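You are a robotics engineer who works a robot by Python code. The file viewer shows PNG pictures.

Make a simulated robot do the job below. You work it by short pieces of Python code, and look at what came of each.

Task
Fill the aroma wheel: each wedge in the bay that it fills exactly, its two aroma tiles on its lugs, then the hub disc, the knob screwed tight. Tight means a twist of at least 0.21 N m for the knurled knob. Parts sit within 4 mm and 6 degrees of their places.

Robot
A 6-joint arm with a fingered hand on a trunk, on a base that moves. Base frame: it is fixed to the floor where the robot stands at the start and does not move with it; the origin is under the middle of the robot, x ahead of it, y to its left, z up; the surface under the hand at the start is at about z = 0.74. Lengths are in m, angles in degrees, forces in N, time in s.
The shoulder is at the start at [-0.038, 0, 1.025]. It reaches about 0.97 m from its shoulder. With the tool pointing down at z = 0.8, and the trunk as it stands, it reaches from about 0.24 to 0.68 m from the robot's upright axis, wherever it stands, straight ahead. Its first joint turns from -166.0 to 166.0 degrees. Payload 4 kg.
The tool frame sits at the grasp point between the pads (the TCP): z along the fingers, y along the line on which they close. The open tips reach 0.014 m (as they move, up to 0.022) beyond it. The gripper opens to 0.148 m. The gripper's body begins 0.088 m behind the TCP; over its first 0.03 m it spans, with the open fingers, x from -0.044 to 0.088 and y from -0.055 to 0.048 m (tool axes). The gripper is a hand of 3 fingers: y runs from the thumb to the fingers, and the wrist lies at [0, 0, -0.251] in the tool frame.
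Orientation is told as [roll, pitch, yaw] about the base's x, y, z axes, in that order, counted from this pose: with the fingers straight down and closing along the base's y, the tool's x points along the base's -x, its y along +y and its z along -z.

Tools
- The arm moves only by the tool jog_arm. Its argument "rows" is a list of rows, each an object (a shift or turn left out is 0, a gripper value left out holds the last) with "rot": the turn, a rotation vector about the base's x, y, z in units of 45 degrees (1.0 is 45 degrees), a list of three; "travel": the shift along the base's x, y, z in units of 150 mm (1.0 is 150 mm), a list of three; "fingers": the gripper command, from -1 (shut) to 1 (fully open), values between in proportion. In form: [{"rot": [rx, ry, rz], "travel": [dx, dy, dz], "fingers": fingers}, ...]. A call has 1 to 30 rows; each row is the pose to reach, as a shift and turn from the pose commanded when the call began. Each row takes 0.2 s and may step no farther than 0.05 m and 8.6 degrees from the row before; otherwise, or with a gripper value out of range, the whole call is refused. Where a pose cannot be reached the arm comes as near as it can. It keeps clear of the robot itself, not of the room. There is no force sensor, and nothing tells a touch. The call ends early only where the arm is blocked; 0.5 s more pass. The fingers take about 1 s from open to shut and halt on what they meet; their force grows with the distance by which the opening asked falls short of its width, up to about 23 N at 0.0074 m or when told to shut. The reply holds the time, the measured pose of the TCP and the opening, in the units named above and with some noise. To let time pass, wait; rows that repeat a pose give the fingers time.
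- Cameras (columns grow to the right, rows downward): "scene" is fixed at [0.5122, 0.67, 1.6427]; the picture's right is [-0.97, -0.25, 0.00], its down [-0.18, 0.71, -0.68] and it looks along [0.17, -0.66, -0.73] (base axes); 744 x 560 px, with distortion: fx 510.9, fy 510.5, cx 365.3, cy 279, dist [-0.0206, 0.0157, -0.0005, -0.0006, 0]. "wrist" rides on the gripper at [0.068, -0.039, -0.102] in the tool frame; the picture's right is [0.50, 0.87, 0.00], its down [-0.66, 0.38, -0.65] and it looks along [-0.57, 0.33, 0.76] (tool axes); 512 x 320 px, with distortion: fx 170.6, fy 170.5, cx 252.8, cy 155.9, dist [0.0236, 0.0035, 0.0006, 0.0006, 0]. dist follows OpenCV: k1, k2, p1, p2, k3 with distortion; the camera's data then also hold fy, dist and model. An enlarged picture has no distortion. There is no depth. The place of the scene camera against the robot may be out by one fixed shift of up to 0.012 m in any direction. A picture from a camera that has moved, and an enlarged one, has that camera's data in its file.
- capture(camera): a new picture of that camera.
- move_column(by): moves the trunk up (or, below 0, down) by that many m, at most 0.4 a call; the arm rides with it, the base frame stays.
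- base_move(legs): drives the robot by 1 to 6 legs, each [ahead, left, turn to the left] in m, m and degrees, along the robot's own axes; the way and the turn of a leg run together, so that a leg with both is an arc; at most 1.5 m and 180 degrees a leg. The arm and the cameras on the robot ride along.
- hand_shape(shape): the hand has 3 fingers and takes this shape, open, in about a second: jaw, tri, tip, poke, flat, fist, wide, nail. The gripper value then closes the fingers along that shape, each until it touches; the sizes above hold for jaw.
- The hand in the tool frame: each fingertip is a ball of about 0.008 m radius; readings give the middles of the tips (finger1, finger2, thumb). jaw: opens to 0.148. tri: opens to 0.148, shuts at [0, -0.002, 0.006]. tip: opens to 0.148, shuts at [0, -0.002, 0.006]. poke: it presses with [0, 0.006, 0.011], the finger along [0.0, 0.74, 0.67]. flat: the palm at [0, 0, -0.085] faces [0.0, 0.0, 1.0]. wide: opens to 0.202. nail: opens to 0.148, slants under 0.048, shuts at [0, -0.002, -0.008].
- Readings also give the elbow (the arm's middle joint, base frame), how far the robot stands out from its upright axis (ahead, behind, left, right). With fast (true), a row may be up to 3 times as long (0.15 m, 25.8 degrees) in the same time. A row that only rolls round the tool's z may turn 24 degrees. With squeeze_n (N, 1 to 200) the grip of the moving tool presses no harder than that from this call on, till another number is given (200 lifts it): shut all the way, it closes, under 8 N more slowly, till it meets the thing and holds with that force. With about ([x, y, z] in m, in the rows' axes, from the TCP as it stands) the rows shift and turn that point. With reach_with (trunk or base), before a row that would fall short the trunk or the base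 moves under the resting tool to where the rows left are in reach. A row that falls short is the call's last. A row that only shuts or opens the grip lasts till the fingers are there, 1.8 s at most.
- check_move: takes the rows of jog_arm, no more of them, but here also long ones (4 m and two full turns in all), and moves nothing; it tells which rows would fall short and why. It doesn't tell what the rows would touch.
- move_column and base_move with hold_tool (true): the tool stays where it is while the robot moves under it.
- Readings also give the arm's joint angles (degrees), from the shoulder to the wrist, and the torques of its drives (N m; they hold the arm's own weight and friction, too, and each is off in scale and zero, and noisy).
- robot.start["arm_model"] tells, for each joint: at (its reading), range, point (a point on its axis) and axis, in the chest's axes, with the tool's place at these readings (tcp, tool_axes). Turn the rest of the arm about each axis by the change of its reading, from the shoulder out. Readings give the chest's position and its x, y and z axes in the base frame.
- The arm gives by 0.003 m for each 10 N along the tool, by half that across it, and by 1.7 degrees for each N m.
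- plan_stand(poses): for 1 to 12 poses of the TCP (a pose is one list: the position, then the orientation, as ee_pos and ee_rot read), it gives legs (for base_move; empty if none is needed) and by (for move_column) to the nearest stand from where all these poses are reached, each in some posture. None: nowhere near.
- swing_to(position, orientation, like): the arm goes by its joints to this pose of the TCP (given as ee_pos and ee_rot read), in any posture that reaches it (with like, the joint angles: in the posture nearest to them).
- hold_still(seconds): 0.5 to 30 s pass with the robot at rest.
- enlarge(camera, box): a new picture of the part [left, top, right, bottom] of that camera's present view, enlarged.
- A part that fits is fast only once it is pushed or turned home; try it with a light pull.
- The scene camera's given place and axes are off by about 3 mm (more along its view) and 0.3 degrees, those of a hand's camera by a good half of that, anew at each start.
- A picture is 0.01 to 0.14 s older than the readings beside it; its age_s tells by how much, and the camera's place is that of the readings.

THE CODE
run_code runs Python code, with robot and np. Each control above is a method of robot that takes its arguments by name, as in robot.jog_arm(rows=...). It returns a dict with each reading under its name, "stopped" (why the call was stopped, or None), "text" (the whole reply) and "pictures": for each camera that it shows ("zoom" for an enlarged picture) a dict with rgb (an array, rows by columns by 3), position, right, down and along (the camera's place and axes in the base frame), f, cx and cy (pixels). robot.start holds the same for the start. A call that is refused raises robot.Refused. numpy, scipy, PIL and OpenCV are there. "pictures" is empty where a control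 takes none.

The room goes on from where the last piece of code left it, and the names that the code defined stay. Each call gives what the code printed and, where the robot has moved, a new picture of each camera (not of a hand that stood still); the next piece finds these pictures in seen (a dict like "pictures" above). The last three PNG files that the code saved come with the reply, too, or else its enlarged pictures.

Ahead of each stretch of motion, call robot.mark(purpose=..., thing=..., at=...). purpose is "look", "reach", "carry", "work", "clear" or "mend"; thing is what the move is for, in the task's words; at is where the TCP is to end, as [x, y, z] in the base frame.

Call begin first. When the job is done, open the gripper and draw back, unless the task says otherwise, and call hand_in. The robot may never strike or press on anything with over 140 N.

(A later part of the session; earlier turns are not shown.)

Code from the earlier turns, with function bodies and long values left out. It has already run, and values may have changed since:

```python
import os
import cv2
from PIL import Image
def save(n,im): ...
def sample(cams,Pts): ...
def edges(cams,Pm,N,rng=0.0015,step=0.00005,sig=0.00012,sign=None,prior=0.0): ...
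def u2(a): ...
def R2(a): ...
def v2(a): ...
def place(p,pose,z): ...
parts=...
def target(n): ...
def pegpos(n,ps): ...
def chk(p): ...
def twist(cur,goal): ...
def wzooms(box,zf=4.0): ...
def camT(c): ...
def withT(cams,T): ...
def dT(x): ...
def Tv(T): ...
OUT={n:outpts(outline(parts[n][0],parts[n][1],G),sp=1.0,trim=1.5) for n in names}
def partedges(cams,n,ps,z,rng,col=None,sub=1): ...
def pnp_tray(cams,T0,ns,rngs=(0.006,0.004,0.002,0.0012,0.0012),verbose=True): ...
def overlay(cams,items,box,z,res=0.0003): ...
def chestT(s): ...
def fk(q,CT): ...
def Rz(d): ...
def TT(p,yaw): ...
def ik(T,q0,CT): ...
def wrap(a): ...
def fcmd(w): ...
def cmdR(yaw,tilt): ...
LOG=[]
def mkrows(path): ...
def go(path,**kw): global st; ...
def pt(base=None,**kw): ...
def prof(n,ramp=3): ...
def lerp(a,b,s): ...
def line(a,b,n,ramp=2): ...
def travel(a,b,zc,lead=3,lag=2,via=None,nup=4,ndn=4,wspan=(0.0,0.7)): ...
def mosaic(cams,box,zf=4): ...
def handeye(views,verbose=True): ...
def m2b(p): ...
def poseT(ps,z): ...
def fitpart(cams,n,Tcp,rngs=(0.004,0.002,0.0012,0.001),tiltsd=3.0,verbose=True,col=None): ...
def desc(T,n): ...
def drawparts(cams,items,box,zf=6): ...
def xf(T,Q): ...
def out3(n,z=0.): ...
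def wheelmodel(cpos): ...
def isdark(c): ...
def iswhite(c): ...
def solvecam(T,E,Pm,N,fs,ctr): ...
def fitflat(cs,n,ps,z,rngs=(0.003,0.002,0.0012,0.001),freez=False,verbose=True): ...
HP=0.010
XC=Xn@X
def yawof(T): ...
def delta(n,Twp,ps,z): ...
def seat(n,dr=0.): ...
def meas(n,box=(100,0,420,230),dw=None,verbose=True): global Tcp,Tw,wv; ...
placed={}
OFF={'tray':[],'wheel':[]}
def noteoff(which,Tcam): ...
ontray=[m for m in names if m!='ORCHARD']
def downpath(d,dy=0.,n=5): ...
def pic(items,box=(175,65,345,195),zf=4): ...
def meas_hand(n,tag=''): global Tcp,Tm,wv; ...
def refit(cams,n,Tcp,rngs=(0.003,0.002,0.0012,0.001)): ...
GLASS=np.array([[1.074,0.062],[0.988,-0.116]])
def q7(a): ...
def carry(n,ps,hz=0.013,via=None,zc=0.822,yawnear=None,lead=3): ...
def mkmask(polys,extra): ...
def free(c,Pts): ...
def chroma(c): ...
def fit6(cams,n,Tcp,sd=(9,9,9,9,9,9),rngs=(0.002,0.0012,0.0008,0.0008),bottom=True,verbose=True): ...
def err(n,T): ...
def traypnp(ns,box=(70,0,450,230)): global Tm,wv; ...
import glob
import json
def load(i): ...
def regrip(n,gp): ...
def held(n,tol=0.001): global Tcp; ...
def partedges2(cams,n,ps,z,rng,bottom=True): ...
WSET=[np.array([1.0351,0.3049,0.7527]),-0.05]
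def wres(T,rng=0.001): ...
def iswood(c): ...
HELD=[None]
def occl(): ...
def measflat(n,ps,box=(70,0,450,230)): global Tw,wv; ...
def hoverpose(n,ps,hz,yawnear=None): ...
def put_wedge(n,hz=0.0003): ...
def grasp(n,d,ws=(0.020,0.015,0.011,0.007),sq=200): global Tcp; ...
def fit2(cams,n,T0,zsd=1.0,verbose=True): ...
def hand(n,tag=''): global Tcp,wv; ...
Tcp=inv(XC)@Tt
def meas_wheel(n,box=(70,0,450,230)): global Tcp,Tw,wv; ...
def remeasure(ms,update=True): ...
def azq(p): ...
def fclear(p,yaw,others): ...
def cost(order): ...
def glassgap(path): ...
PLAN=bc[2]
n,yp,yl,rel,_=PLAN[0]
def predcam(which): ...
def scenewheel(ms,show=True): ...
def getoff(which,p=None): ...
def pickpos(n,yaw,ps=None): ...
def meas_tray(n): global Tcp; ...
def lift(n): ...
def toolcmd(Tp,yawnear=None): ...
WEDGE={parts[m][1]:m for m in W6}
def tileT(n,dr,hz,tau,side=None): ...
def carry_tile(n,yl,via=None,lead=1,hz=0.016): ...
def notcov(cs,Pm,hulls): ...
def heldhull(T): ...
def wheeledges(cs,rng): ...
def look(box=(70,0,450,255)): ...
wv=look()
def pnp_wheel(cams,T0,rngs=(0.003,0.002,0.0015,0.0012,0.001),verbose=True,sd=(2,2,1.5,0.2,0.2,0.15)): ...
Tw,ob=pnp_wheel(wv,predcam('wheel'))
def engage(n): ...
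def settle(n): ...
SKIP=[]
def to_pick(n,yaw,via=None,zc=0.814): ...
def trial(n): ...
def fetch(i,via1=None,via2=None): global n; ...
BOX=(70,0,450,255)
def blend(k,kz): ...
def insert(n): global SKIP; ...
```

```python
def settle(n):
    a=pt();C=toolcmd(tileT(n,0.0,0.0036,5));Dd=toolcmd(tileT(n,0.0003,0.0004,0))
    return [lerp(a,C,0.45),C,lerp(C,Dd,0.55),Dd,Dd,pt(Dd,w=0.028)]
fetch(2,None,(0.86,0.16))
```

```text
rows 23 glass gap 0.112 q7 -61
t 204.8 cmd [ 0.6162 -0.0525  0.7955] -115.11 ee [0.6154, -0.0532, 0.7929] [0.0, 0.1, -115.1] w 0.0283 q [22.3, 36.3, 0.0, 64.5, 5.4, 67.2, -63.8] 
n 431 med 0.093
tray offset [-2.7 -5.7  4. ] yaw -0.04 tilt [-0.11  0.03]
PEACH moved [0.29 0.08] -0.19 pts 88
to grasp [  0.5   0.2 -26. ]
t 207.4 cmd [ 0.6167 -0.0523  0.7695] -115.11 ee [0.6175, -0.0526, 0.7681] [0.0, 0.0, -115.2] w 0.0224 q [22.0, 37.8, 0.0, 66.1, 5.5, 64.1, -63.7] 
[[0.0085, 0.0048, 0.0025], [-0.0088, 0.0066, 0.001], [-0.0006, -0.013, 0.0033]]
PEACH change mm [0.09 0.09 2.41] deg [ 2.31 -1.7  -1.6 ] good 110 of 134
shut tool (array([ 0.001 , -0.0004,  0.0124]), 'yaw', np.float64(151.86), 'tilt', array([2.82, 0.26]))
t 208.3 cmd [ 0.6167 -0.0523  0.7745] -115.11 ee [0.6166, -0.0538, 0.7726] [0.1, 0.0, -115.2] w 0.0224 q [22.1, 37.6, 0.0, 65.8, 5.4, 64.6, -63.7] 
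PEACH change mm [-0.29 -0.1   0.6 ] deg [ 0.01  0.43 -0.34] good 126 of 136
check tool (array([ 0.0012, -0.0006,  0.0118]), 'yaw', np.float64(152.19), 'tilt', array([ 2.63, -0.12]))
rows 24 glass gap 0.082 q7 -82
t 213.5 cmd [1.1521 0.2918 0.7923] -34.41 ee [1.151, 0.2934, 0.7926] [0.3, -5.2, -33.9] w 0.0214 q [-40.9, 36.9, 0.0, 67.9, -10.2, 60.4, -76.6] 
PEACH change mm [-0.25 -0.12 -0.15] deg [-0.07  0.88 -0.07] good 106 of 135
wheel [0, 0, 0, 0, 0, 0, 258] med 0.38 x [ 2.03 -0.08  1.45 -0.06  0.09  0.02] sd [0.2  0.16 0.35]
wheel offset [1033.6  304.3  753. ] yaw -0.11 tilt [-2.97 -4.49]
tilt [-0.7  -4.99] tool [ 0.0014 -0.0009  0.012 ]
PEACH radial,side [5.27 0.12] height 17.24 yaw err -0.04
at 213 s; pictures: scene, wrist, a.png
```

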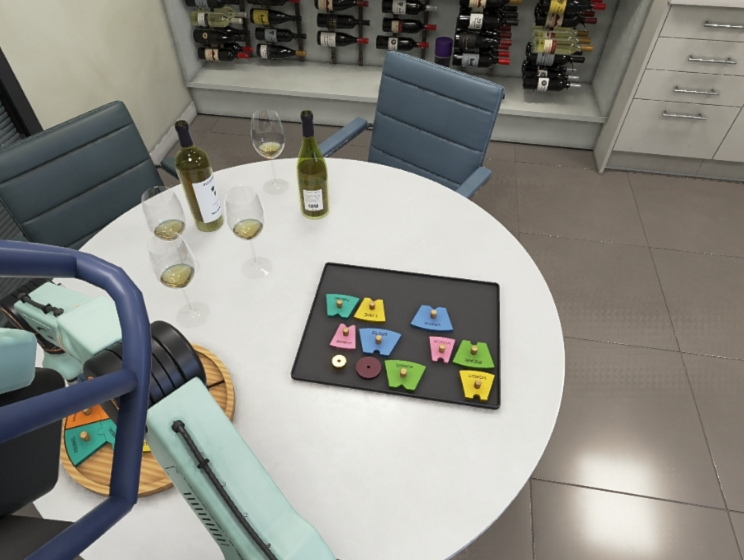

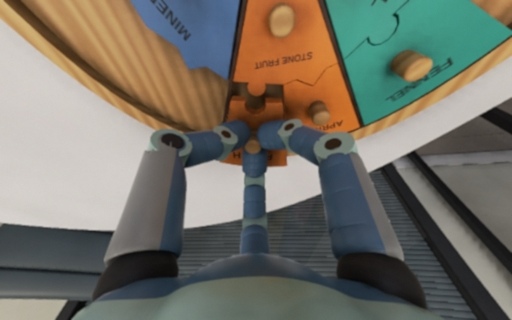

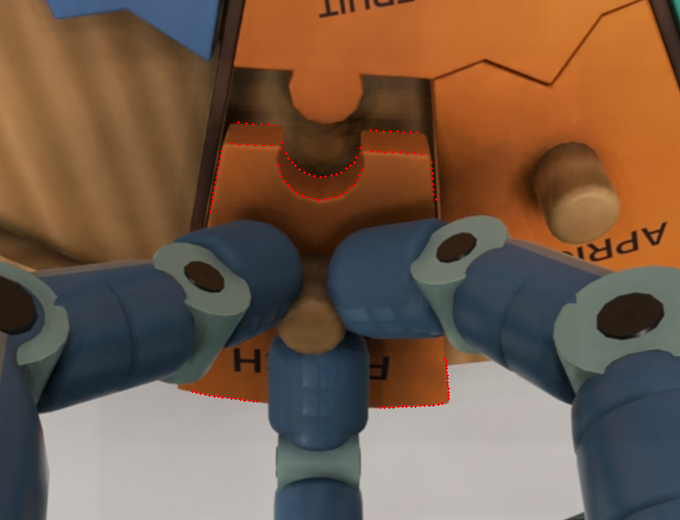

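```python
def notcov(cs,Pm,hulls):
    """test in the plane: follow each ray to the height of the hull's points"""
    cp=cs[0]['position'];keep=np.ones(len(Pm),bool);pm=((Pm-cp)[:,:2]/(cp[2]-Pm[:,2:3]))*100
    for Q in hulls:
        hull=cv2.convexHull((((Q-cp)[:,:2]/(cp[2]-Q[:,2:3]))*100).astype(np.float32))
        keep&=np.array([k and cv2.pointPolygonTest(hull,(float(a),float(b)),True)<-0.9 for (a,b),k in zip(pm,keep)],bool)
    return keep
def _we(cs,rng):
    cp=cs[0]['position'];Pm,N,K=wheelmodel(cp)
    keep=(np.linalg.norm(Pm-cp,axis=1)<0.30)&((K>=2)|(((Pm-cp)*N).sum(1)>0.008))&free(cs[0],Pm-N*rng)&free(cs[0],Pm+N*rng)
    Pm,N,K=Pm[keep],N[keep],K[keep]
    keep=notcov(cs,Pm+N*0.0005,[place(OUT[m][0][::4],placed[m],HP) for m in placed]+heldhull(camT(cs[0])));Pm,N,K=Pm[keep],N[keep],K[keep]
    E,s,ok=edges(cs,Pm,N,rng,step=max(0.00005,rng/30),sig=max(0.00013,rng/16),sign=np.ones(len(Pm)),prior=0.3)
    ci=np.nan_to_num(sample(cs,E-0.0006*N));co=np.nan_to_num(sample(cs,E+0.0006*N))
    ok&=np.where(K==1,iswood(ci)&iswhite(co),iswood(co)&(ci[:,0]<0.85*co[:,0])&(ci[:,0]>ci[:,2]*1.1)&(ci[:,0]>ci[:,1]))
    return E[ok],Pm[ok],N[ok],K[ok]
Tw,ob=pnp_wheel(wv,predcam('wheel'));noteoff('wheel',Tw);err(n,Tw@Tcp);remeasure(['STONE FRUIT','APRICOT','FENNEL','MINERAL'],False)
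for bt in (True,False):
    T=fit6(wv,n,Tcp,sd=(9,9,3,3,3,9),bottom=bt);print(desc(XC@T,n));err(n,Tw@T)
save('a.png',np.clip(drawparts(wv,[xf(Tcp,out3(n)[::2])],[205,70,305,175],8)*1.4,0,255).astype(np.uint8))
```

```text
wheel [35, 31, 22, 0, 0, 0, 259] med 0.71 x [ 1.73 -0.37  1.13  0.01  0.19 -0.02] sd [0.14 0.1  0.15]
wheel offset [1033.9  304.6  753.4] yaw -0.06 tilt [-2.91 -4.38]
PEACH radial,side [ 5.01 -0.21] height 16.93 yaw err -0.09
141 STONE FRUIT radial,side [-1.33  0.56] height 0.2 yaw err -0.38
80 APRICOT radial,side [-1.73  0.18] height 0.2 yaw err -0.47
118 FENNEL radial,side [-1.12 -0.44] height 0.2 yaw err -0.44
57 MINERAL radial,side [-0.44 -0.57] height 0.2 yaw err -0.25
PEACH change [ 0.01  0.   -0.02  0.   -0.01  0.  ] sd [0.17 0.04 0.29 0.17 0.23 0.12] pts 135 35 med 0.046 p80 0.16
(array([ 0.0013, -0.0008,  0.012 ]), 'yaw', np.float64(152.22), 'tilt', array([ 2.16, -0.86]))
PEACH radial,side [ 5.02 -0.21] height 16.91 yaw err -0.08
PEACH change [-0.11 -0.    0.14 -0.04  0.07 -0.04] sd [0.16 0.04 0.27 0.16 0.21 0.11] pts 100 0 med 0.021 p80 0.06
(array([ 0.0014, -0.0009,  0.0118]), 'yaw', np.float64(152.26), 'tilt', array([ 2.09, -0.92]))
PEACH radial,side [ 4.89 -0.21] height 17.06 yaw err -0.13
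at 213 s; pictures: a.png
```

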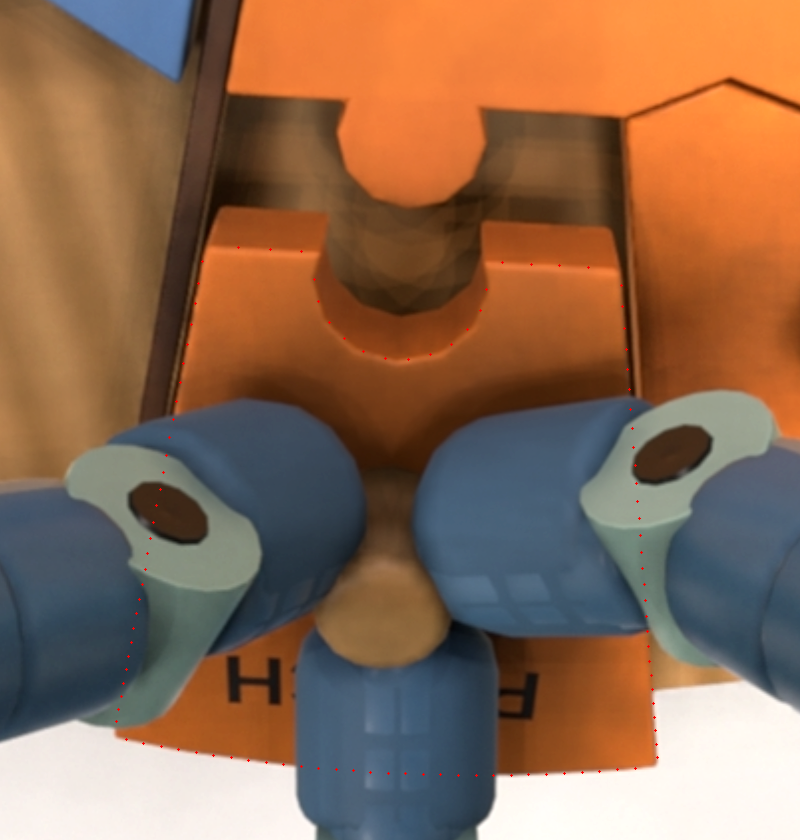

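```python
remeasure(['STONE FRUIT','FENNEL']);insert(n)
```

```text
141 STONE FRUIT radial,side [-1.33  0.56] height 0.2 yaw err -0.38
118 FENNEL radial,side [-1.12 -0.44] height 0.2 yaw err -0.44
t 215.3 cmd [1.1471 0.2924 0.7831] -34.36 ee [1.1464, 0.2932, 0.7819] [0.7, -6.2, -34.1] w 0.0214 q [-40.5, 35.8, 0.0, 71.7, -10.3, 56.7, -76.5] 
PEACH change mm [ 0.13 -0.04  0.09] deg [ 0.37 -0.88 -0.01] good 97 of 125
wheel [31, 31, 16, 0, 0, 0, 204] med 0.45 x [-0.   -0.48 -0.36 -0.11  0.21 -0.02] sd [0.15 0.09 0.13]
wheel offset [1034.9  304.8  754.3] yaw -0.05 tilt [-3.05 -5.25]
tilt [-0.5  -6.66] tool [ 0.0012 -0.0008  0.0119]
PEACH radial,side [-0.74 -0.52] height 6.91 yaw err -0.01
148 STONE FRUIT radial,side [-1.59  0.39] height 0.2 yaw err -0.48
t 216.9 cmd [1.1496 0.2926 0.7763] -34.21 ee [1.1499, 0.2944, 0.775] [-2.6, -0.1, -34.0] w 0.0264 q [-41.5, 41.6, 0.0, 61.7, -12.2, 67.8, -75.5] 
wheel [33, 46, 4, 0, 0, 0, 269] med 0.39 x [-0.27  0.61  0.37 -0.01  0.19 -0.07] sd [0.15 0.13 0.14]
wheel offset [1035.1  304.1  753.7] yaw -0.02 tilt [-2.55  1.6 ]
PEACH change [ 0.02  0.1   0.35 -0.04 -0.12 -0.26] sd [0.16 0.05 0.28 0.17 0.23 0.11] pts 104 0 med 0.034 p80 0.08
free z 0.0103 tilt [-0.05 -0.11]
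PEACH radial,side [0.13 0.1 ] height 0.2 yaw err -0.21
at 217 s; pictures: scene, wrist, a.png
```

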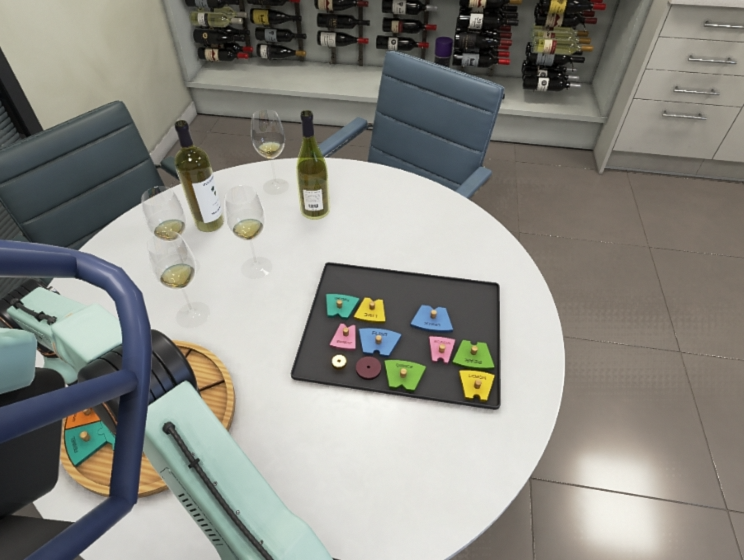

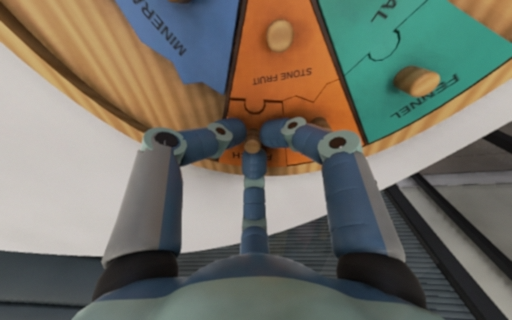

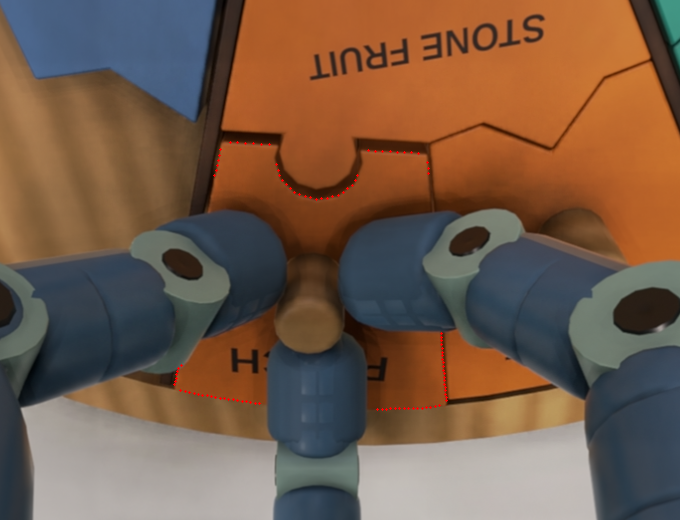

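```python
ZG=0.7698
fetch(3,(0.85,0.17),None);remeasure(['FLORAL']);insert(n)
```

```text
rows 23 glass gap 0.079 q7 -101
t 221.8 cmd [0.5105 0.0219 0.7958] -85.22 ee [0.5118, 0.0223, 0.793] [0.2, 0.3, -84.9] w 0.0269 q [33.2, 25.9, 0.0, 86.2, 8.7, 57.6, -107.3] 
n 595 med 0.052
tray offset [-5.2 -5.9  5.5] yaw -0.33 tilt [ 0.23 -0.21]
ACACIA moved [-0.01  0.11] 0.25 pts 103
to grasp [ -0.9  -0.  -26. ]
t 224.3 cmd [0.5096 0.0218 0.7698] -85.22 ee [0.5099, 0.0223, 0.7673] [0.2, 0.3, -84.9] w 0.0206 q [33.2, 27.8, 0.0, 87.4, 9.0, 54.5, -107.8] 
[[0.0091, 0.0051, 0.0016], [-0.0092, 0.0057, 0.0025], [-0.0002, -0.0124, 0.0029]]
ACACIA change mm [-0.23 -0.05  3.12] deg [ 2.15 -0.53 10.87] good 111 of 126
shut tool (array([ 0.0012, -0.0005,  0.0117]), 'yaw', np.float64(169.21), 'tilt', array([1.95, 0.54]))
t 225.4 cmd [0.5096 0.0218 0.7748] -85.22 ee [0.5107, 0.0224, 0.7732] [0.2, 0.2, -84.9] w 0.0206 q [33.1, 27.5, 0.0, 87.0, 8.9, 55.2, -107.6] 
ACACIA change mm [-0.34 -0.13  0.58] deg [-0.22  0.51 -0.13] good 109 of 126
check tool (array([ 0.0016, -0.0007,  0.0111]), 'yaw', np.float64(169.33), 'tilt', array([1.64, 0.08]))
rows 21 glass gap 0.079 q7 5
t 229.9 cmd [0.9637 0.2114 0.7915] -138.71 ee [0.9631, 0.211, 0.7903] [-0.1, -5.7, -138.5] w 0.0205 q [-25.9, 22.8, 0.0, 91.2, -13.4, 56.1, 16.7] 
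ACACIA change mm [ 0.16 -0.01 -0.27] deg [ 1.17 -0.11  0.46] good 81 of 91
wheel [46, 42, 35, 40, 0, 0, 173] med 0.34 x [ 0.24 -0.65 -0.49 -0.08 -0.31  0.14] sd [0.08 0.15 0.13]
wheel offset [1035.2  305.   754.8] yaw -0.22 tilt [-3.54  4.39]
tilt [-5.62  2.51] tool [ 0.0014 -0.0007  0.0114]
ACACIA radial,side [4.04 0.32] height 15.23 yaw err 0.57
156 FLORAL radial,side [ 0.54 -0.86] height 0.2 yaw err -0.0
t 231.8 cmd [0.9667 0.2151 0.7832] -139.23 ee [0.9668, 0.2145, 0.784] [-1.3, -5.3, -138.9] w 0.0211 q [-26.2, 23.9, 0.0, 90.3, -12.9, 57.0, 17.0] 
ACACIA change mm [-0.64  0.11  1.01] deg [-0.65  2.94 -0.02] good 90 of 124
wheel [45, 41, 15, 27, 0, 0, 109] med 0.3 x [-0.24 -0.1   2.62  0.01 -0.35  0.06] sd [0.09 0.25 0.16]
wheel offset [1035.6  304.8  752. ] yaw -0.2 tilt [-2.62  5.19]
tilt [-2.01  2.04] tool [ 0.002  -0.0008  0.0104]
ACACIA radial,side [-1.42 -0.27] height 10.73 yaw err 0.01
65 FLORAL radial,side [0.66 0.94] height 0.2 yaw err -0.3
t 233.9 cmd [0.9652 0.2134 0.7741] -139.14 ee [0.9653, 0.2143, 0.774] [-1.5, -2.7, -138.8] w 0.0264 q [-24.6, 24.3, 0.0, 91.1, -9.7, 54.9, 13.7] 
wheel [39, 44, 8, 17, 0, 0, 158] med 0.42 x [ 0.01  0.47  0.15  0.02 -0.06  0.21] sd [0.1  0.17 0.14]
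wheel offset [1035.5  304.3  753.1] yaw -0.32 tilt [-0.6   3.09]
ACACIA change [ 1.23 -0.3  -0.84  0.15 -0.7   0.22] sd [0.47 0.14 0.76 0.39 0.54 0.2 ] pts 78 0 med 0.065 p80 0.12
free z 0.0092 tilt [-0.64  0.3 ]
ACACIA radial,side [ 0.62 -0.45] height 0.2 yaw err 0.03
at 234 s; pictures: scene, wrist, a.png
```

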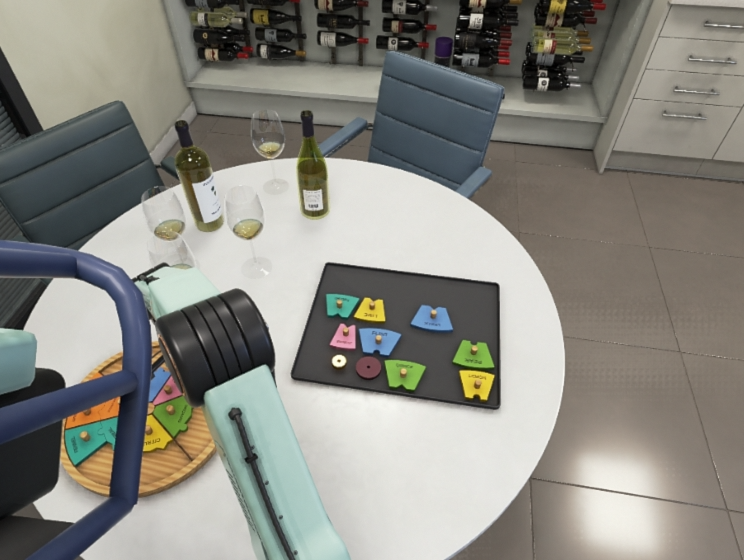

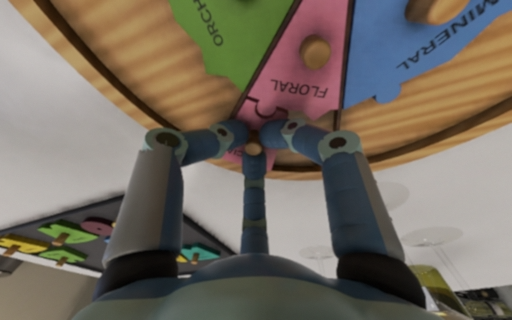

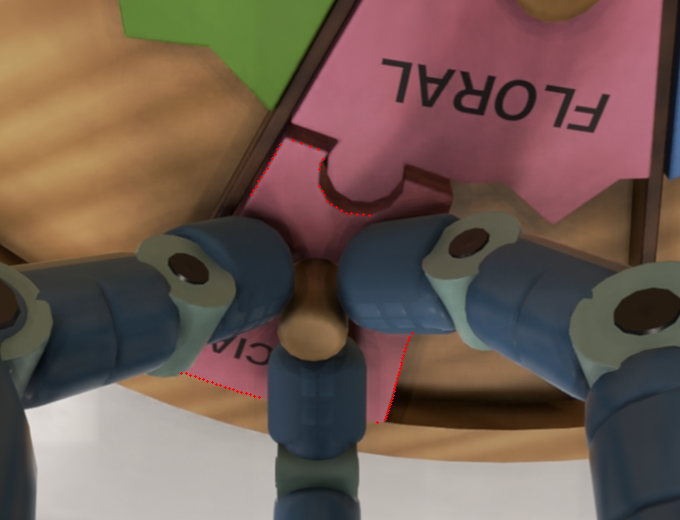

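```python
print([(s['time'],round((c['p'][2]-s['ee_pos'][2])*1000,1),s['chest position'][2]) for c,s in LOG[-32:]])
print([(o[2]*1000).round(1).tolist() for o in OFF['tray']])
sw=scenewheel([m for m in placed if m not in ('ACACIA','MINERAL')])
```

```text
[(149.5, np.float64(-0.5), 0.9315), (150.4, np.float64(-0.1), 0.9315), (151.9, np.float64(0.8), 0.9315), (157.4, np.float64(0.6), 0.9315), (159.9, np.float64(-0.1), 0.9315), (164.3, np.float64(1.1), 0.9315), (168.0, np.float64(0.6), 0.9307), (170.6, np.float64(-1.1), 0.9307), (171.7, np.float64(1.4), 0.9307), (173.2, np.float64(2.1), 0.9307), (178.1, np.float64(1.7), 0.9307), (179.0, np.float64(1.2), 0.9307), (180.6, np.float64(-0.4), 0.9307), (182.9, np.float64(0.4), 0.9307), (187.8, np.float64(2.1), 0.9307), (190.2, np.float64(0.8), 0.9307), (191.1, np.float64(1.9), 0.9307), (196.5, np.float64(1.4), 0.9307), (198.3, np.float64(1.5), 0.9307), (199.9, np.float64(1.2), 0.9307), (204.8, np.float64(2.6), 0.9307), (207.4, np.float64(1.4), 0.9307), (208.3, np.float64(1.9), 0.9307), (213.5, np.float64(-0.3), 0.9307), (215.3, np.float64(1.2), 0.9307), (216.9, np.float64(1.3), 0.9307), (221.8, np.float64(2.8), 0.9307), (224.3, np.float64(2.5), 0.9307), (225.4, np.float64(1.6), 0.9307), (229.9, np.float64(1.2), 0.9307), (231.8, np.float64(-0.8), 0.9307), (233.9, np.float64(0.1), 0.9307)]
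[[-3.6, -6.7, 2.7], [-3.2, -5.8, 4.0], [-2.9, -5.6, 2.7], [-4.1, -5.0, 3.7], [-2.7, -5.7, 4.0], [-5.2, -5.9, 5.5]]
wheel moved mm [ 0.01 -0.06] 60
ORCHARD 195 radial,side [-0.37 -0.4 ] yaw -0.05 med 0.06
CITRUS 118 radial,side [1.58 1.13] yaw -0.49 med 0.03
STONE FRUIT 61 radial,side [-1.24  0.11] yaw -0.09 med 0.01
FLORAL 111 radial,side [-1.42 -0.41] yaw 0.1 med 0.02
HERBAL 100 radial,side [-0.91  0.33] yaw 0.03 med 0.02
APRICOT 109 radial,side [-1.41  0.32] yaw 0.1 med 0.03
FENNEL 240 radial,side [-1.28  0.18] yaw 0.01 med 0.07
PEACH 35 radial,side [ 0.81 -0.76] yaw -0.17 med 0.02
at 234 s; pictures: a.png
```

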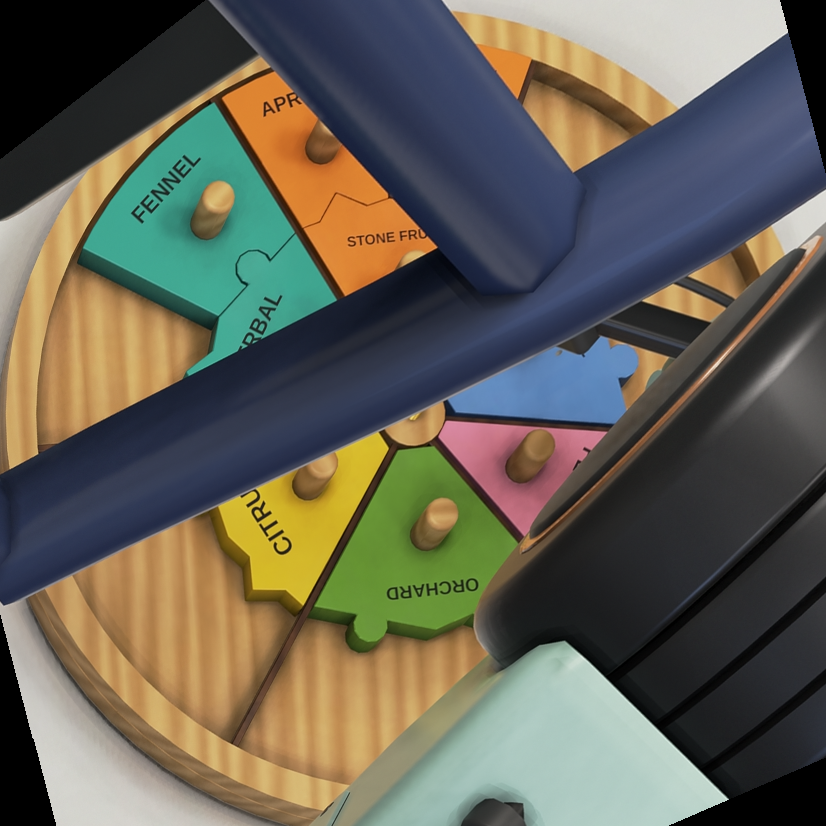

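```python
placed.update({m:sw[m] for m in ('FLORAL','HERBAL','ORCHARD','CITRUS','FENNEL','APRICOT')})
ZG=0.7704;TSET=np.array([-0.0036,-0.0057,0.0040]);WSET[0]=np.array([1.0354,0.3044,0.7541])
def lugside(n):
    a=target(n)[2];w=WEDGE[parts[n][1]];return (0.092*v2(a)@R2(target(w)[2])@R2(placed[w][2]).T+placed[w][:2]-0.092*v2(a))@v2(a+np.pi/2)
def DR(n): return 0.007 if parts[n][0]=='O' else 0.005
def carry_tile(n,yl,via=None,lead=1,hz=0.0165):
    b=toolcmd(tileT(n,DR(n),hz,6,0.7*lugside(n)),yl);path=travel(pt(),b,0.826,lead=lead,lag=3,via=via,nup=lead+2,ndn=5)
    print('rows',len(path),'glass gap',round(glassgap(path),3),'q7',round(q7(b)));assert glassgap(path)>0.020 and abs(q7(b))<160
    robot.mark(purpose='carry',thing=n+' tile',at=toolcmd(tileT(n,0,0,0),yl)['p'].tolist())
    if len(path)>30: go(path[:len(path)//2]);go(path[len(path)//2:])
    else: go(path)
    if n in ontray: ontray.remove(n)
def engage(n):
    a=pt();A=toolcmd(tileT(n,DR(n),0.0076,6,0.7*lugside(n)));B=toolcmd(tileT(n,-0.0001,0.0074,6))
    assert np.linalg.norm((A['p']-a['p'])[:2])<0.005 and abs(A['yaw']-a['yaw'])<6
    path=[]
    for l,v in zip((0.6,0.95,1,1),(0.08,0.35,0.75,1)):
        d=lerp(a,A,l);d['p'][2]=a['p'][2]+(A['p'][2]-a['p'][2])*v;path.append(d)
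    return path+line(A,B,4)
def insert(n):
    global SKIP
    base=WSET[0].copy();blend(0.4,0.4)
    go(engage(n));w=WEDGE[parts[n][1]];SKIP=[w];meas_wheel(n,BOX);remeasure([w],False);SKIP=[]
    T=Tw@Tcp;pm=xf(T,np.array([0.1133,0,-HP/2]));e=(pm[:2]-pegpos(n,seat(n)))@R2(target(n)[2])*1000
    assert -2.2<e[0]<1.4 and abs(e[1])<1.8 and abs(wrap(yawof(T)-np.degrees(target(n)[2])))<2.5 and pm[2]-HP/2<0.0098,('not engaged',e,pm[2])
    blend(0.6,0.4);go(settle(n));SKIP=[n];z,tl=measflat(n,seat(n),BOX);SKIP=[]
    WSET[0]=0.7*base+0.3*WSET[0];assert z<0.0115 and abs(tl).max()<1.8,'not flat'
fetch(4,None,(0.85,0.19))
```

```text
rows 19 glass gap 0.08 q7 -67
t 238.0 cmd [ 0.5421 -0.0647  0.7964] -115.11 ee [0.5446, -0.0627, 0.7927] [0.0, 0.4, -115.2] w 0.029 q [29.2, 38.8, 0.0, 60.9, 6.8, 69.2, -70.7] 
n 260 med 0.065
tray offset [-4.8 -7.7  5.4] yaw 0.12 tilt [0.17 0.01]
CHALK moved [-0.09  0.29] 0.03 pts 111
to grasp [ -0.5  -0.6 -26. ]
t 240.6 cmd [ 0.5416 -0.0652  0.7704] -115.11 ee [0.5417, -0.0642, 0.7702] [0.0, 0.3, -115.3] w 0.021 q [29.1, 40.4, 0.0, 62.0, 6.9, 66.6, -70.9] 
[[0.0096, 0.0049, 0.0018], [-0.0099, 0.0052, 0.0029], [-0.0005, -0.0136, 0.0029]]
CHALK change mm [1.   0.45 0.41] deg [-0.17  0.74 -1.89] good 247 of 250
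shut tool (array([ 0.0016, -0.0014,  0.0144]), 'yaw', np.float64(-28.26), 'tilt', array([0.59, 0.71]))
t 241.6 cmd [ 0.5416 -0.0652  0.7754] -115.11 ee [0.5406, -0.065, 0.7742] [0.0, 0.3, -115.3] w 0.021 q [29.2, 40.2, 0.0, 61.7, 6.9, 67.0, -71.0] 
CHALK change mm [-0.05 -0.08 -0.02] deg [-0.45  0.29 -0.01] good 250 of 251
check tool (array([ 0.0016, -0.0013,  0.0144]), 'yaw', np.float64(-28.25), 'tilt', array([1.13, 0.75]))
rows 26 glass gap 0.072 q7 124
t 247.1 cmd [1.1246 0.2335 0.7946] -246.18 ee [1.1229, 0.2349, 0.7939] [-3.5, 6.1, 113.8] w 0.0206 q [-35.0, 35.2, 0.0, 69.2, -9.4, 58.0, 129.4] 
CHALK change mm [ 0.16  0.03 -0.17] deg [-0.74  0.28  0.46] good 224 of 240
wheel [48, 64, 20, 3, 16, 17, 442] med 0.54 x [-0.5   1.34  1.03 -0.22  0.07  0.09] sd [0.16 0.18 0.17]
wheel offset [1035.9  303.   753.1] yaw 0.02 tilt [-4.11 -5.99]
tilt [-4.31 -3.99] tool [ 0.0018 -0.0014  0.0146]
CHALK radial,side [3.43 0.1 ] height 17.36 yaw err 0.58
at 247 s; pictures: scene, wrist, a.png
```

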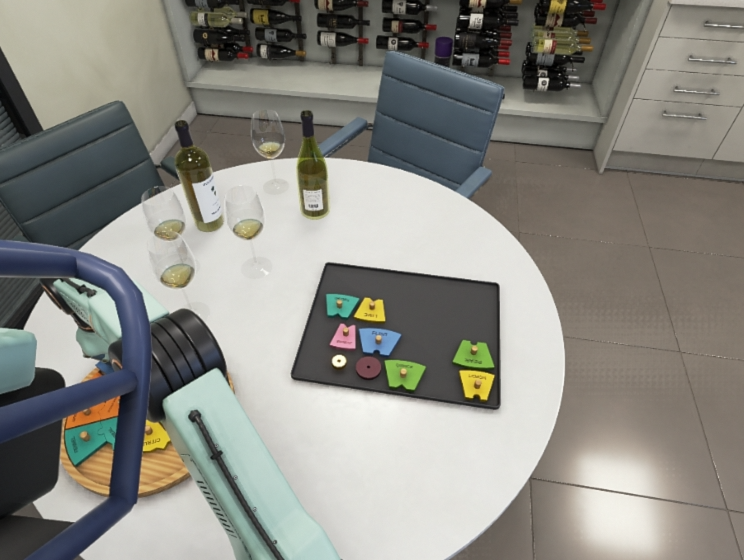

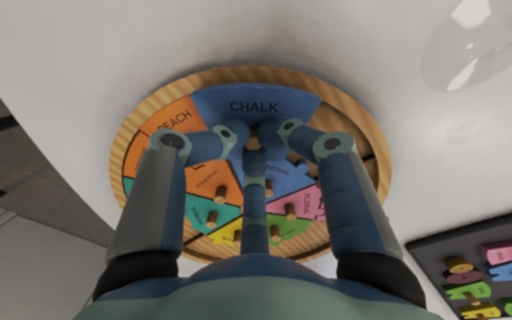

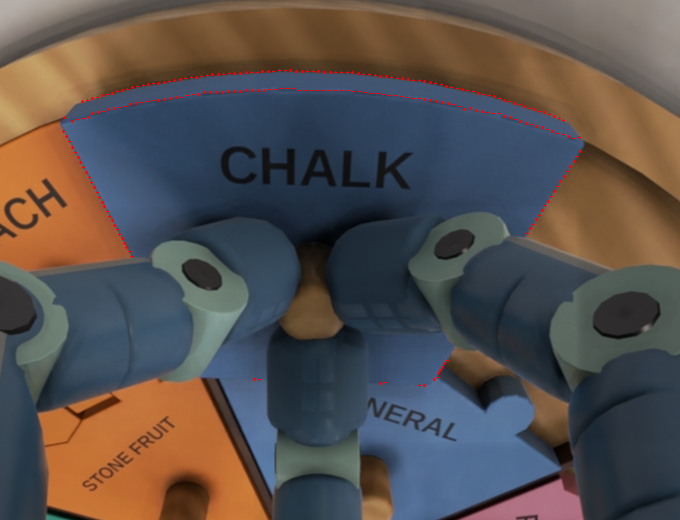

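```python
insert(n)
```

```text
t 248.9 cmd [1.1207 0.2364 0.7852] -246.6 ee [1.1198, 0.2366, 0.7842] [-4.5, 6.2, 113.3] w 0.0206 q [-34.7, 34.6, 0.0, 72.3, -9.0, 54.8, 129.8] 
CHALK change mm [ 0.2  -0.16  0.14] deg [ 0.04  0.27 -0.05] good 213 of 245
wheel [55, 74, 25, 15, 53, 0, 352] med 0.66 x [ 0.4   0.8  -1.56 -0.35  0.24  0.17] sd [0.15 0.17 0.14]
wheel offset [1035.1  303.   755.2] yaw -0.04 tilt [-3.82 -6.5 ]
tilt [-3.81 -4.31] tool [ 0.002  -0.0014  0.0144]
CHALK radial,side [-0.61  0.45] height 5.97 yaw err 0.16
101 MINERAL radial,side [ 0.09 -0.53] height 0.2 yaw err 0.73
t 250.7 cmd [1.1222 0.2346 0.7791] -246.62 ee [1.1207, 0.2359, 0.7783] [-1.9, 0.9, 113.4] w 0.026 q [-34.2, 39.6, 0.0, 63.4, -7.1, 64.6, 127.9] 
wheel [39, 61, 12, 7, 60, 14, 541] med 0.63 x [-1.07  0.56 -0.83  0.02  0.26  0.13] sd [0.14 0.16 0.13]
wheel offset [1036.3  302.7  755.1] yaw -0.19 tilt [-0.   -1.94]
CHALK change [-0.39 -0.54  0.43  0.23  0.21 -0.4 ] sd [0.06 0.08 0.11 0.29 0.13 0.13] pts 159 0 med 0.033 p80 0.09
free z 0.0104 tilt [0.31 0.02]
CHALK radial,side [-0.46 -0.49] height 0.2 yaw err -0.31
at 251 s; pictures: scene, wrist, a.png
```

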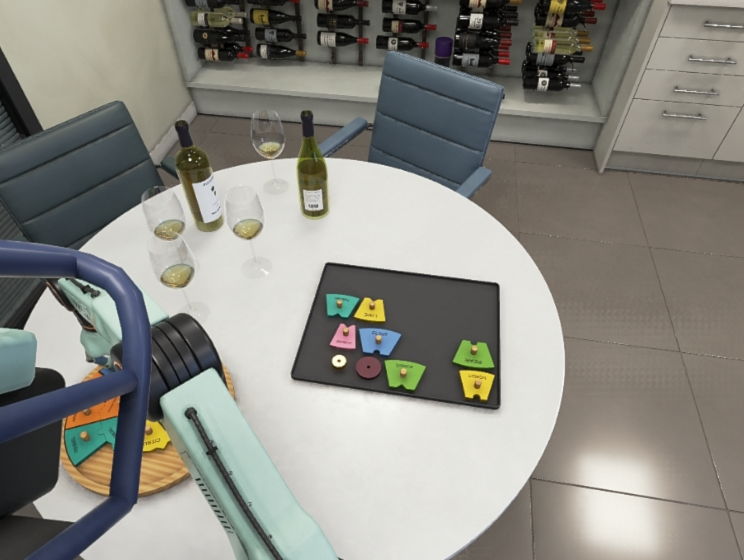

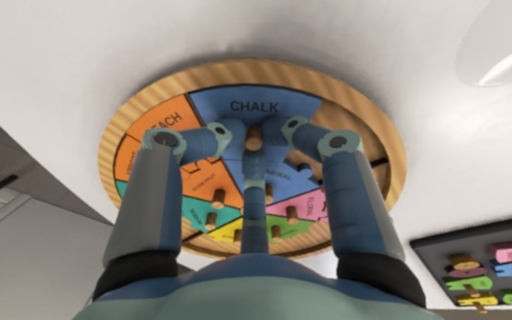

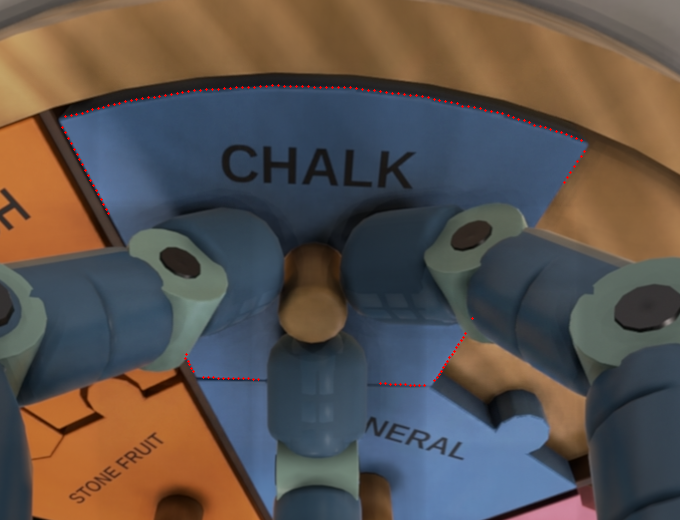

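```python
fetch(5,(0.88,0.20),(0.83,0.14));remeasure(['FLORAL','ACACIA'])
```

```text
rows 19 glass gap 0.028 q7 140
t 254.8 cmd [0.7175 0.032  0.7964] -305.06 ee [0.7172, 0.0316, 0.7939] [0.2, -0.2, 55.0] w 0.0282 q [10.8, 25.0, 0.0, 84.5, 2.9, 58.0, 137.9] 
n 270 med 0.069
tray offset [-3.8 -7.4  5.5] yaw -0.04 tilt [0.16 0.1 ]
JASMINE moved [0.28 0.09] -0.08 pts 78
to grasp [  0.2  -0.6 -26. ]
t 257.3 cmd [0.7177 0.0314 0.7704] -305.06 ee [0.7181, 0.0326, 0.7691] [0.2, -0.1, 55.0] w 0.0214 q [10.7, 26.8, 0.0, 85.7, 2.9, 54.9, 137.9] 
[[0.0091, 0.0059, 0.0018], [-0.009, 0.0045, 0.0027], [-0.0001, -0.0115, 0.0025]]
JASMINE change mm [-0.32  0.46  0.9 ] deg [ 2.31 -1.29  2.76] good 87 of 90
shut tool (array([ 0.0015, -0.0003,  0.0139]), 'yaw', np.float64(137.38), 'tilt', array([ 2.41, -0.63]))
t 258.4 cmd [0.7177 0.0314 0.7754] -305.06 ee [0.7181, 0.0327, 0.773] [0.1, -0.1, 55.0] w 0.0214 q [10.7, 26.5, 0.0, 85.5, 2.9, 55.5, 138.0] 
JASMINE change mm [-0.08  0.12  0.21] deg [ 0.05 -0.16 -0.01] good 88 of 90
check tool (array([ 0.0017, -0.0003,  0.0137]), 'yaw', np.float64(137.4), 'tilt', array([ 2.56, -0.55]))
rows 29 glass gap 0.04 q7 16
t 264.6 cmd [1.0037 0.1903 0.7944] -148.19 ee [1.0041, 0.1909, 0.7938] [2.0, -4.8, -148.3] w 0.0214 q [-26.9, 27.8, 0.0, 81.5, -12.9, 59.5, 26.0] 
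JASMINE change mm [-0.15 -0.3   0.21] deg [-1.11  0.26  0.13] good 78 of 90
wheel [37, 30, 42, 13, 0, 0, 206] med 0.63 x [-0.27 -0.05  0.11  0.02 -0.39  0.1 ] sd [0.1  0.13 0.15]
wheel offset [1035.7  304.1  754.1] yaw -0.1 tilt [-3.88  3.02]
tilt [-5.21  2.19] tool [ 0.0016 -0.0007  0.0135]
JASMINE radial,side [ 4.42 -0.59] height 16.78 yaw err 0.19
106 FLORAL radial,side [-1.27  0.08] height 0.2 yaw err 0.03
83 ACACIA radial,side [ 0.68 -0.34] height 0.2 yaw err -0.03
at 265 s; pictures: scene, wrist, a.png
```

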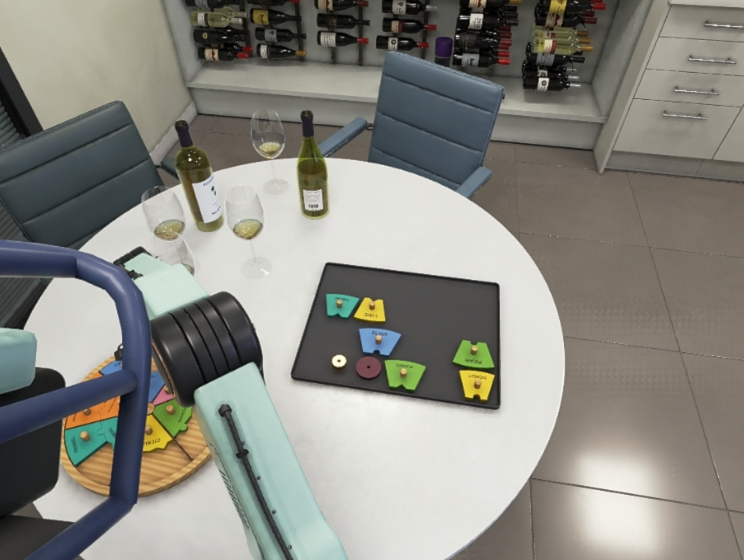

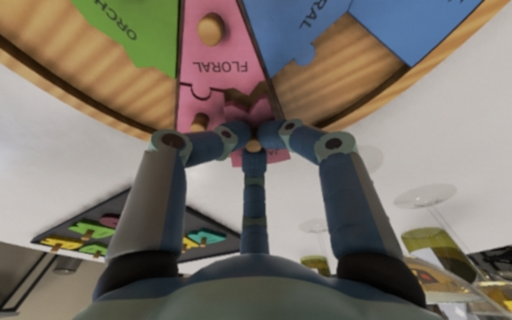

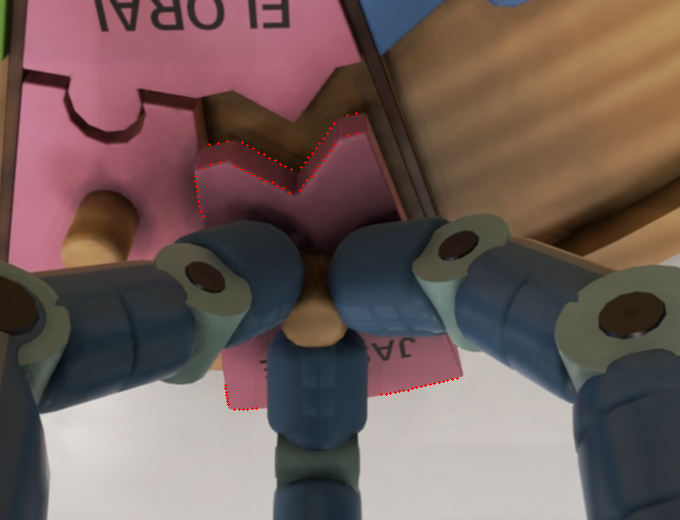

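```python
insert(n)
```

```text
t 266.6 cmd [1.0053 0.1951 0.7851] -148.25 ee [1.0042, 0.1955, 0.7841] [2.6, -4.3, -148.3] w 0.0215 q [-27.2, 27.7, 0.0, 83.6, -13.0, 56.7, 26.8] 
JASMINE change mm [ 0.14 -0.07 -0.05] deg [-0.03  0.01 -0.02] good 64 of 89
wheel [30, 42, 19, 2, 0, 0, 141] med 0.43 x [ 0.07  0.58 -1.1   0.14 -0.23 -0.01] sd [0.2  0.17 0.16]
wheel offset [1035.5  303.6  755.2] yaw 0.02 tilt [-4.3   2.18]
tilt [-5.62  1.39] tool [ 0.0014 -0.0006  0.0135]
JASMINE radial,side [-1.05 -0.06] height 6.24 yaw err -0.04
104 FLORAL radial,side [-1.14  0.17] height 0.2 yaw err -0.14
t 268.3 cmd [1.0048 0.1926 0.7785] -148.17 ee [1.0059, 0.1922, 0.7773] [-1.3, 0.2, -148.1] w 0.0268 q [-24.3, 29.8, 0.0, 80.1, -5.5, 59.6, 19.8] 
wheel [29, 44, 19, 0, 0, 0, 254] med 0.43 x [ 0.87 -0.99  0.18  0.08 -0.27  0.07] sd [0.12 0.11 0.12]
wheel offset [1034.7  304.8  754.4] yaw -0.15 tilt [1.4  0.53]
JASMINE change [ 0.62  0.75  0.27 -0.12  0.11 -0.06] sd [0.52 0.24 0.9  0.23 0.59 0.13] pts 74 0 med 0.049 p80 0.11
free z 0.0103 tilt [0.14 0.08]
JASMINE radial,side [0.65 0.73] height 0.2 yaw err -0.04
at 268 s; pictures: scene, wrist, a.png
```

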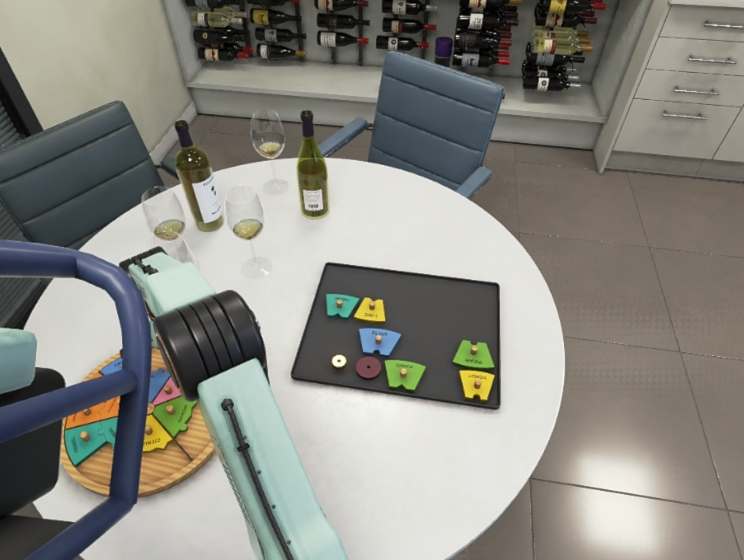

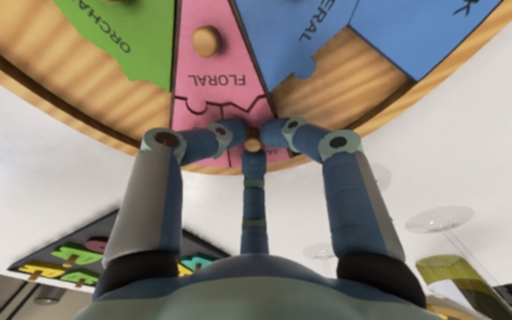

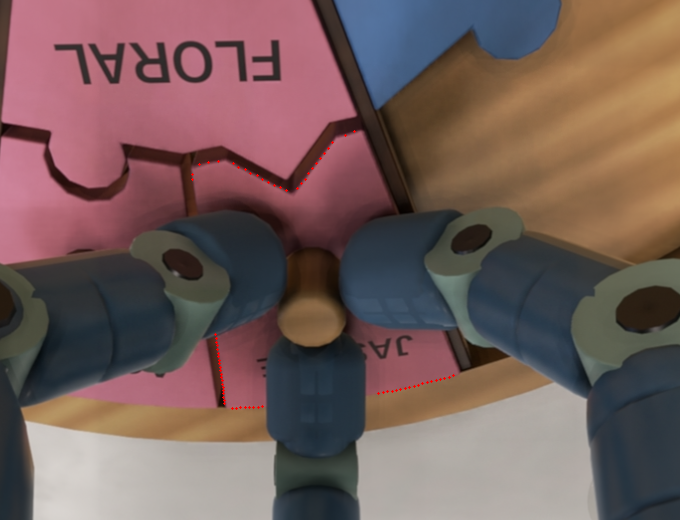

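```python
fs=sorted(glob.glob('pics/*_wrist.json'),key=lambda f:int(os.path.basename(f).split('_')[0]))
ims=[]
for f in fs[-4:-2]:
    j=json.load(open(f));c={k:(np.array(v) if isinstance(v,list) else v) for k,v in j.items()};c['rgb']=np.array(Image.open(f[:-4]+'png').convert('RGB'))
    ims.append(np.clip((overlay([c],[np.r_[GLASS[0],0.744]+0.038*u2(np.radians(np.arange(0,360,5.))),np.r_[GLASS[0],0.744][None]],(1.0,1.16,-0.01,0.15),0.744,0.0004).astype(float)-90)*2,0,255).astype(np.uint8))
save('a.png',np.hstack(ims))
```

```text
at 268 s; pictures: a.png
```

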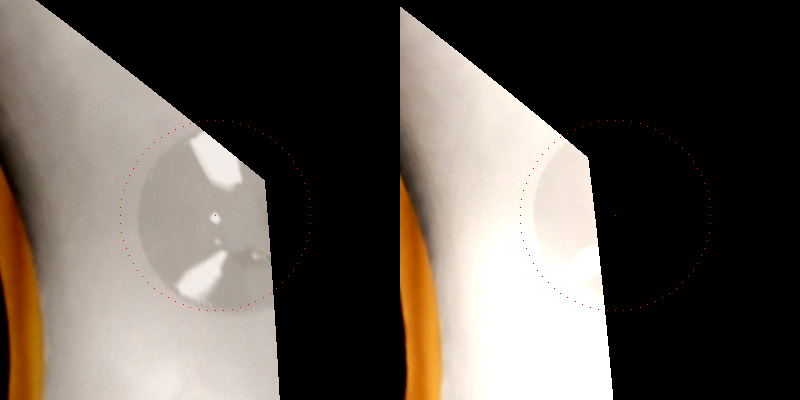

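```python
import inspect
def settle(n):
    a=pt();C=toolcmd(tileT(n,0.0,0.0036,5));Dd=toolcmd(tileT(n,0.0,0.0004,0))
    return [lerp(a,C,0.45),C,lerp(C,Dd,0.55),Dd,Dd,pt(Dd,w=0.028)]
def carry_tile(n,yl,via=None,lead=1,hz=0.0165):
    b=toolcmd(tileT(n,DR(n),hz,6,0.7*lugside(n)),yl);path=travel(pt(),b,0.826,lead=lead,lag=3,via=via,nup=lead+2,ndn=5)
    print('rows',len(path),'glass gap',round(glassgap(path),3),'q7',round(q7(b)));assert glassgap(path)>0.016 and abs(q7(b))<160
    robot.mark(purpose='carry',thing=n+' tile',at=toolcmd(tileT(n,0,0,0),yl)['p'].tolist())
    if len(path)>30: go(path[:len(path)//2]);go(path[len(path)//2:])
    else: go(path)
    if n in ontray: ontray.remove(n)
n,yp,yl,rel,_=PLAN[6]
p=pickpos(n,yp);b=pt(p=p+[0,0,0.026],yaw=yp,w=0.028,tilt=np.zeros(3))
for via in (None,(0.85,0.17),(0.88,0.20)):
    path=travel(pt(),b,0.814,lead=3,lag=2,via=via,nup=4,ndn=4);print(via,len(path),glassgap(path))
print(p, glassgap([pt()]), ontray)
```

```text
None 17 0.0410434340698123
(0.85, 0.17) 17 0.0410434340698123
(0.88, 0.2) 18 0.0410434340698123
[0.64361811 0.03355548 0.7704    ] 0.0410434340698123 ['LIME', 'THYME', 'QUINCE', 'LEMON', 'PEAR', 'FLINT']
at 268 s; pictures: none, as the robot has not moved
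```

```python
fetch(6,None,(0.86,0.17))
```

```text
rows 17 glass gap 0.041 q7 -57
t 272.1 cmd [0.6436 0.0336 0.7964] -115.14 ee [0.6435, 0.0337, 0.7963] [0.1, 0.4, -115.0] w 0.0277 q [18.8, 23.0, 0.0, 88.6, 5.4, 56.4, -61.4] 
n 301 med 0.055
tray offset [-3.2 -6.5  4. ] yaw -0.22 tilt [ 0.37 -0.35]
FLINT moved [-0.19 -0.03] -0.26 pts 133
to grasp [ -0.1  -0.4 -26. ]
t 274.7 cmd [0.6435 0.0331 0.7704] -115.14 ee [0.6443, 0.0326, 0.767] [0.1, 0.4, -115.0] w 0.0218 q [18.6, 25.2, 0.0, 89.6, 5.6, 53.2, -61.5] 
[[0.0075, 0.0053, 0.0024], [-0.0092, 0.0056, 0.0018], [-0.0005, -0.0129, 0.0025]]
FLINT change mm [-0.22 -1.06  1.8 ] deg [ 1.45 -0.6  -1.3 ] good 170 of 190
shut tool (array([ 0.0007, -0.0015,  0.013 ]), 'yaw', np.float64(151.79), 'tilt', array([1.4 , 0.31]))
t 275.8 cmd [0.6435 0.0331 0.7754] -115.14 ee [0.6432, 0.0349, 0.7738] [0.2, 0.4, -115.0] w 0.0218 q [18.8, 24.6, 0.0, 89.6, 5.6, 53.8, -61.7] 
FLINT change mm [-0.14  0.1   0.23] deg [ 0.32  0.21 -0.01] good 183 of 192
check tool (array([ 0.0009, -0.0015,  0.0128]), 'yaw', np.float64(151.79), 'tilt', array([ 1.58, -0.02]))
rows 20 glass gap 0.019 q7 -25
t 280.1 cmd [1.0662 0.1879 0.7936] -103.74 ee [1.0669, 0.1874, 0.7924] [1.7, -5.0, -103.7] w 0.0217 q [-29.8, 34.0, 0.0, 70.8, -12.0, 61.1, -16.8] 
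FLINT change mm [-0.15 -0.01 -0.12] deg [0.21 0.24 0.34] good 179 of 189
wheel [17, 29, 3, 0, 0, 0, 299] med 0.55 x [ 0.16 -1.9  -0.44  0.2  -0.25  0.  ] sd [0.14 0.13 0.14]
wheel offset [1035.3  305.9  754.7] yaw -0.01 tilt [-5.25 -0.21]
tilt [-5.31 -1.9 ] tool [ 0.001  -0.0016  0.0129]
FLINT radial,side [ 8.23 -1.07] height 15.89 yaw err 0.32
at 280 s; pictures: scene, wrist, a.png
```

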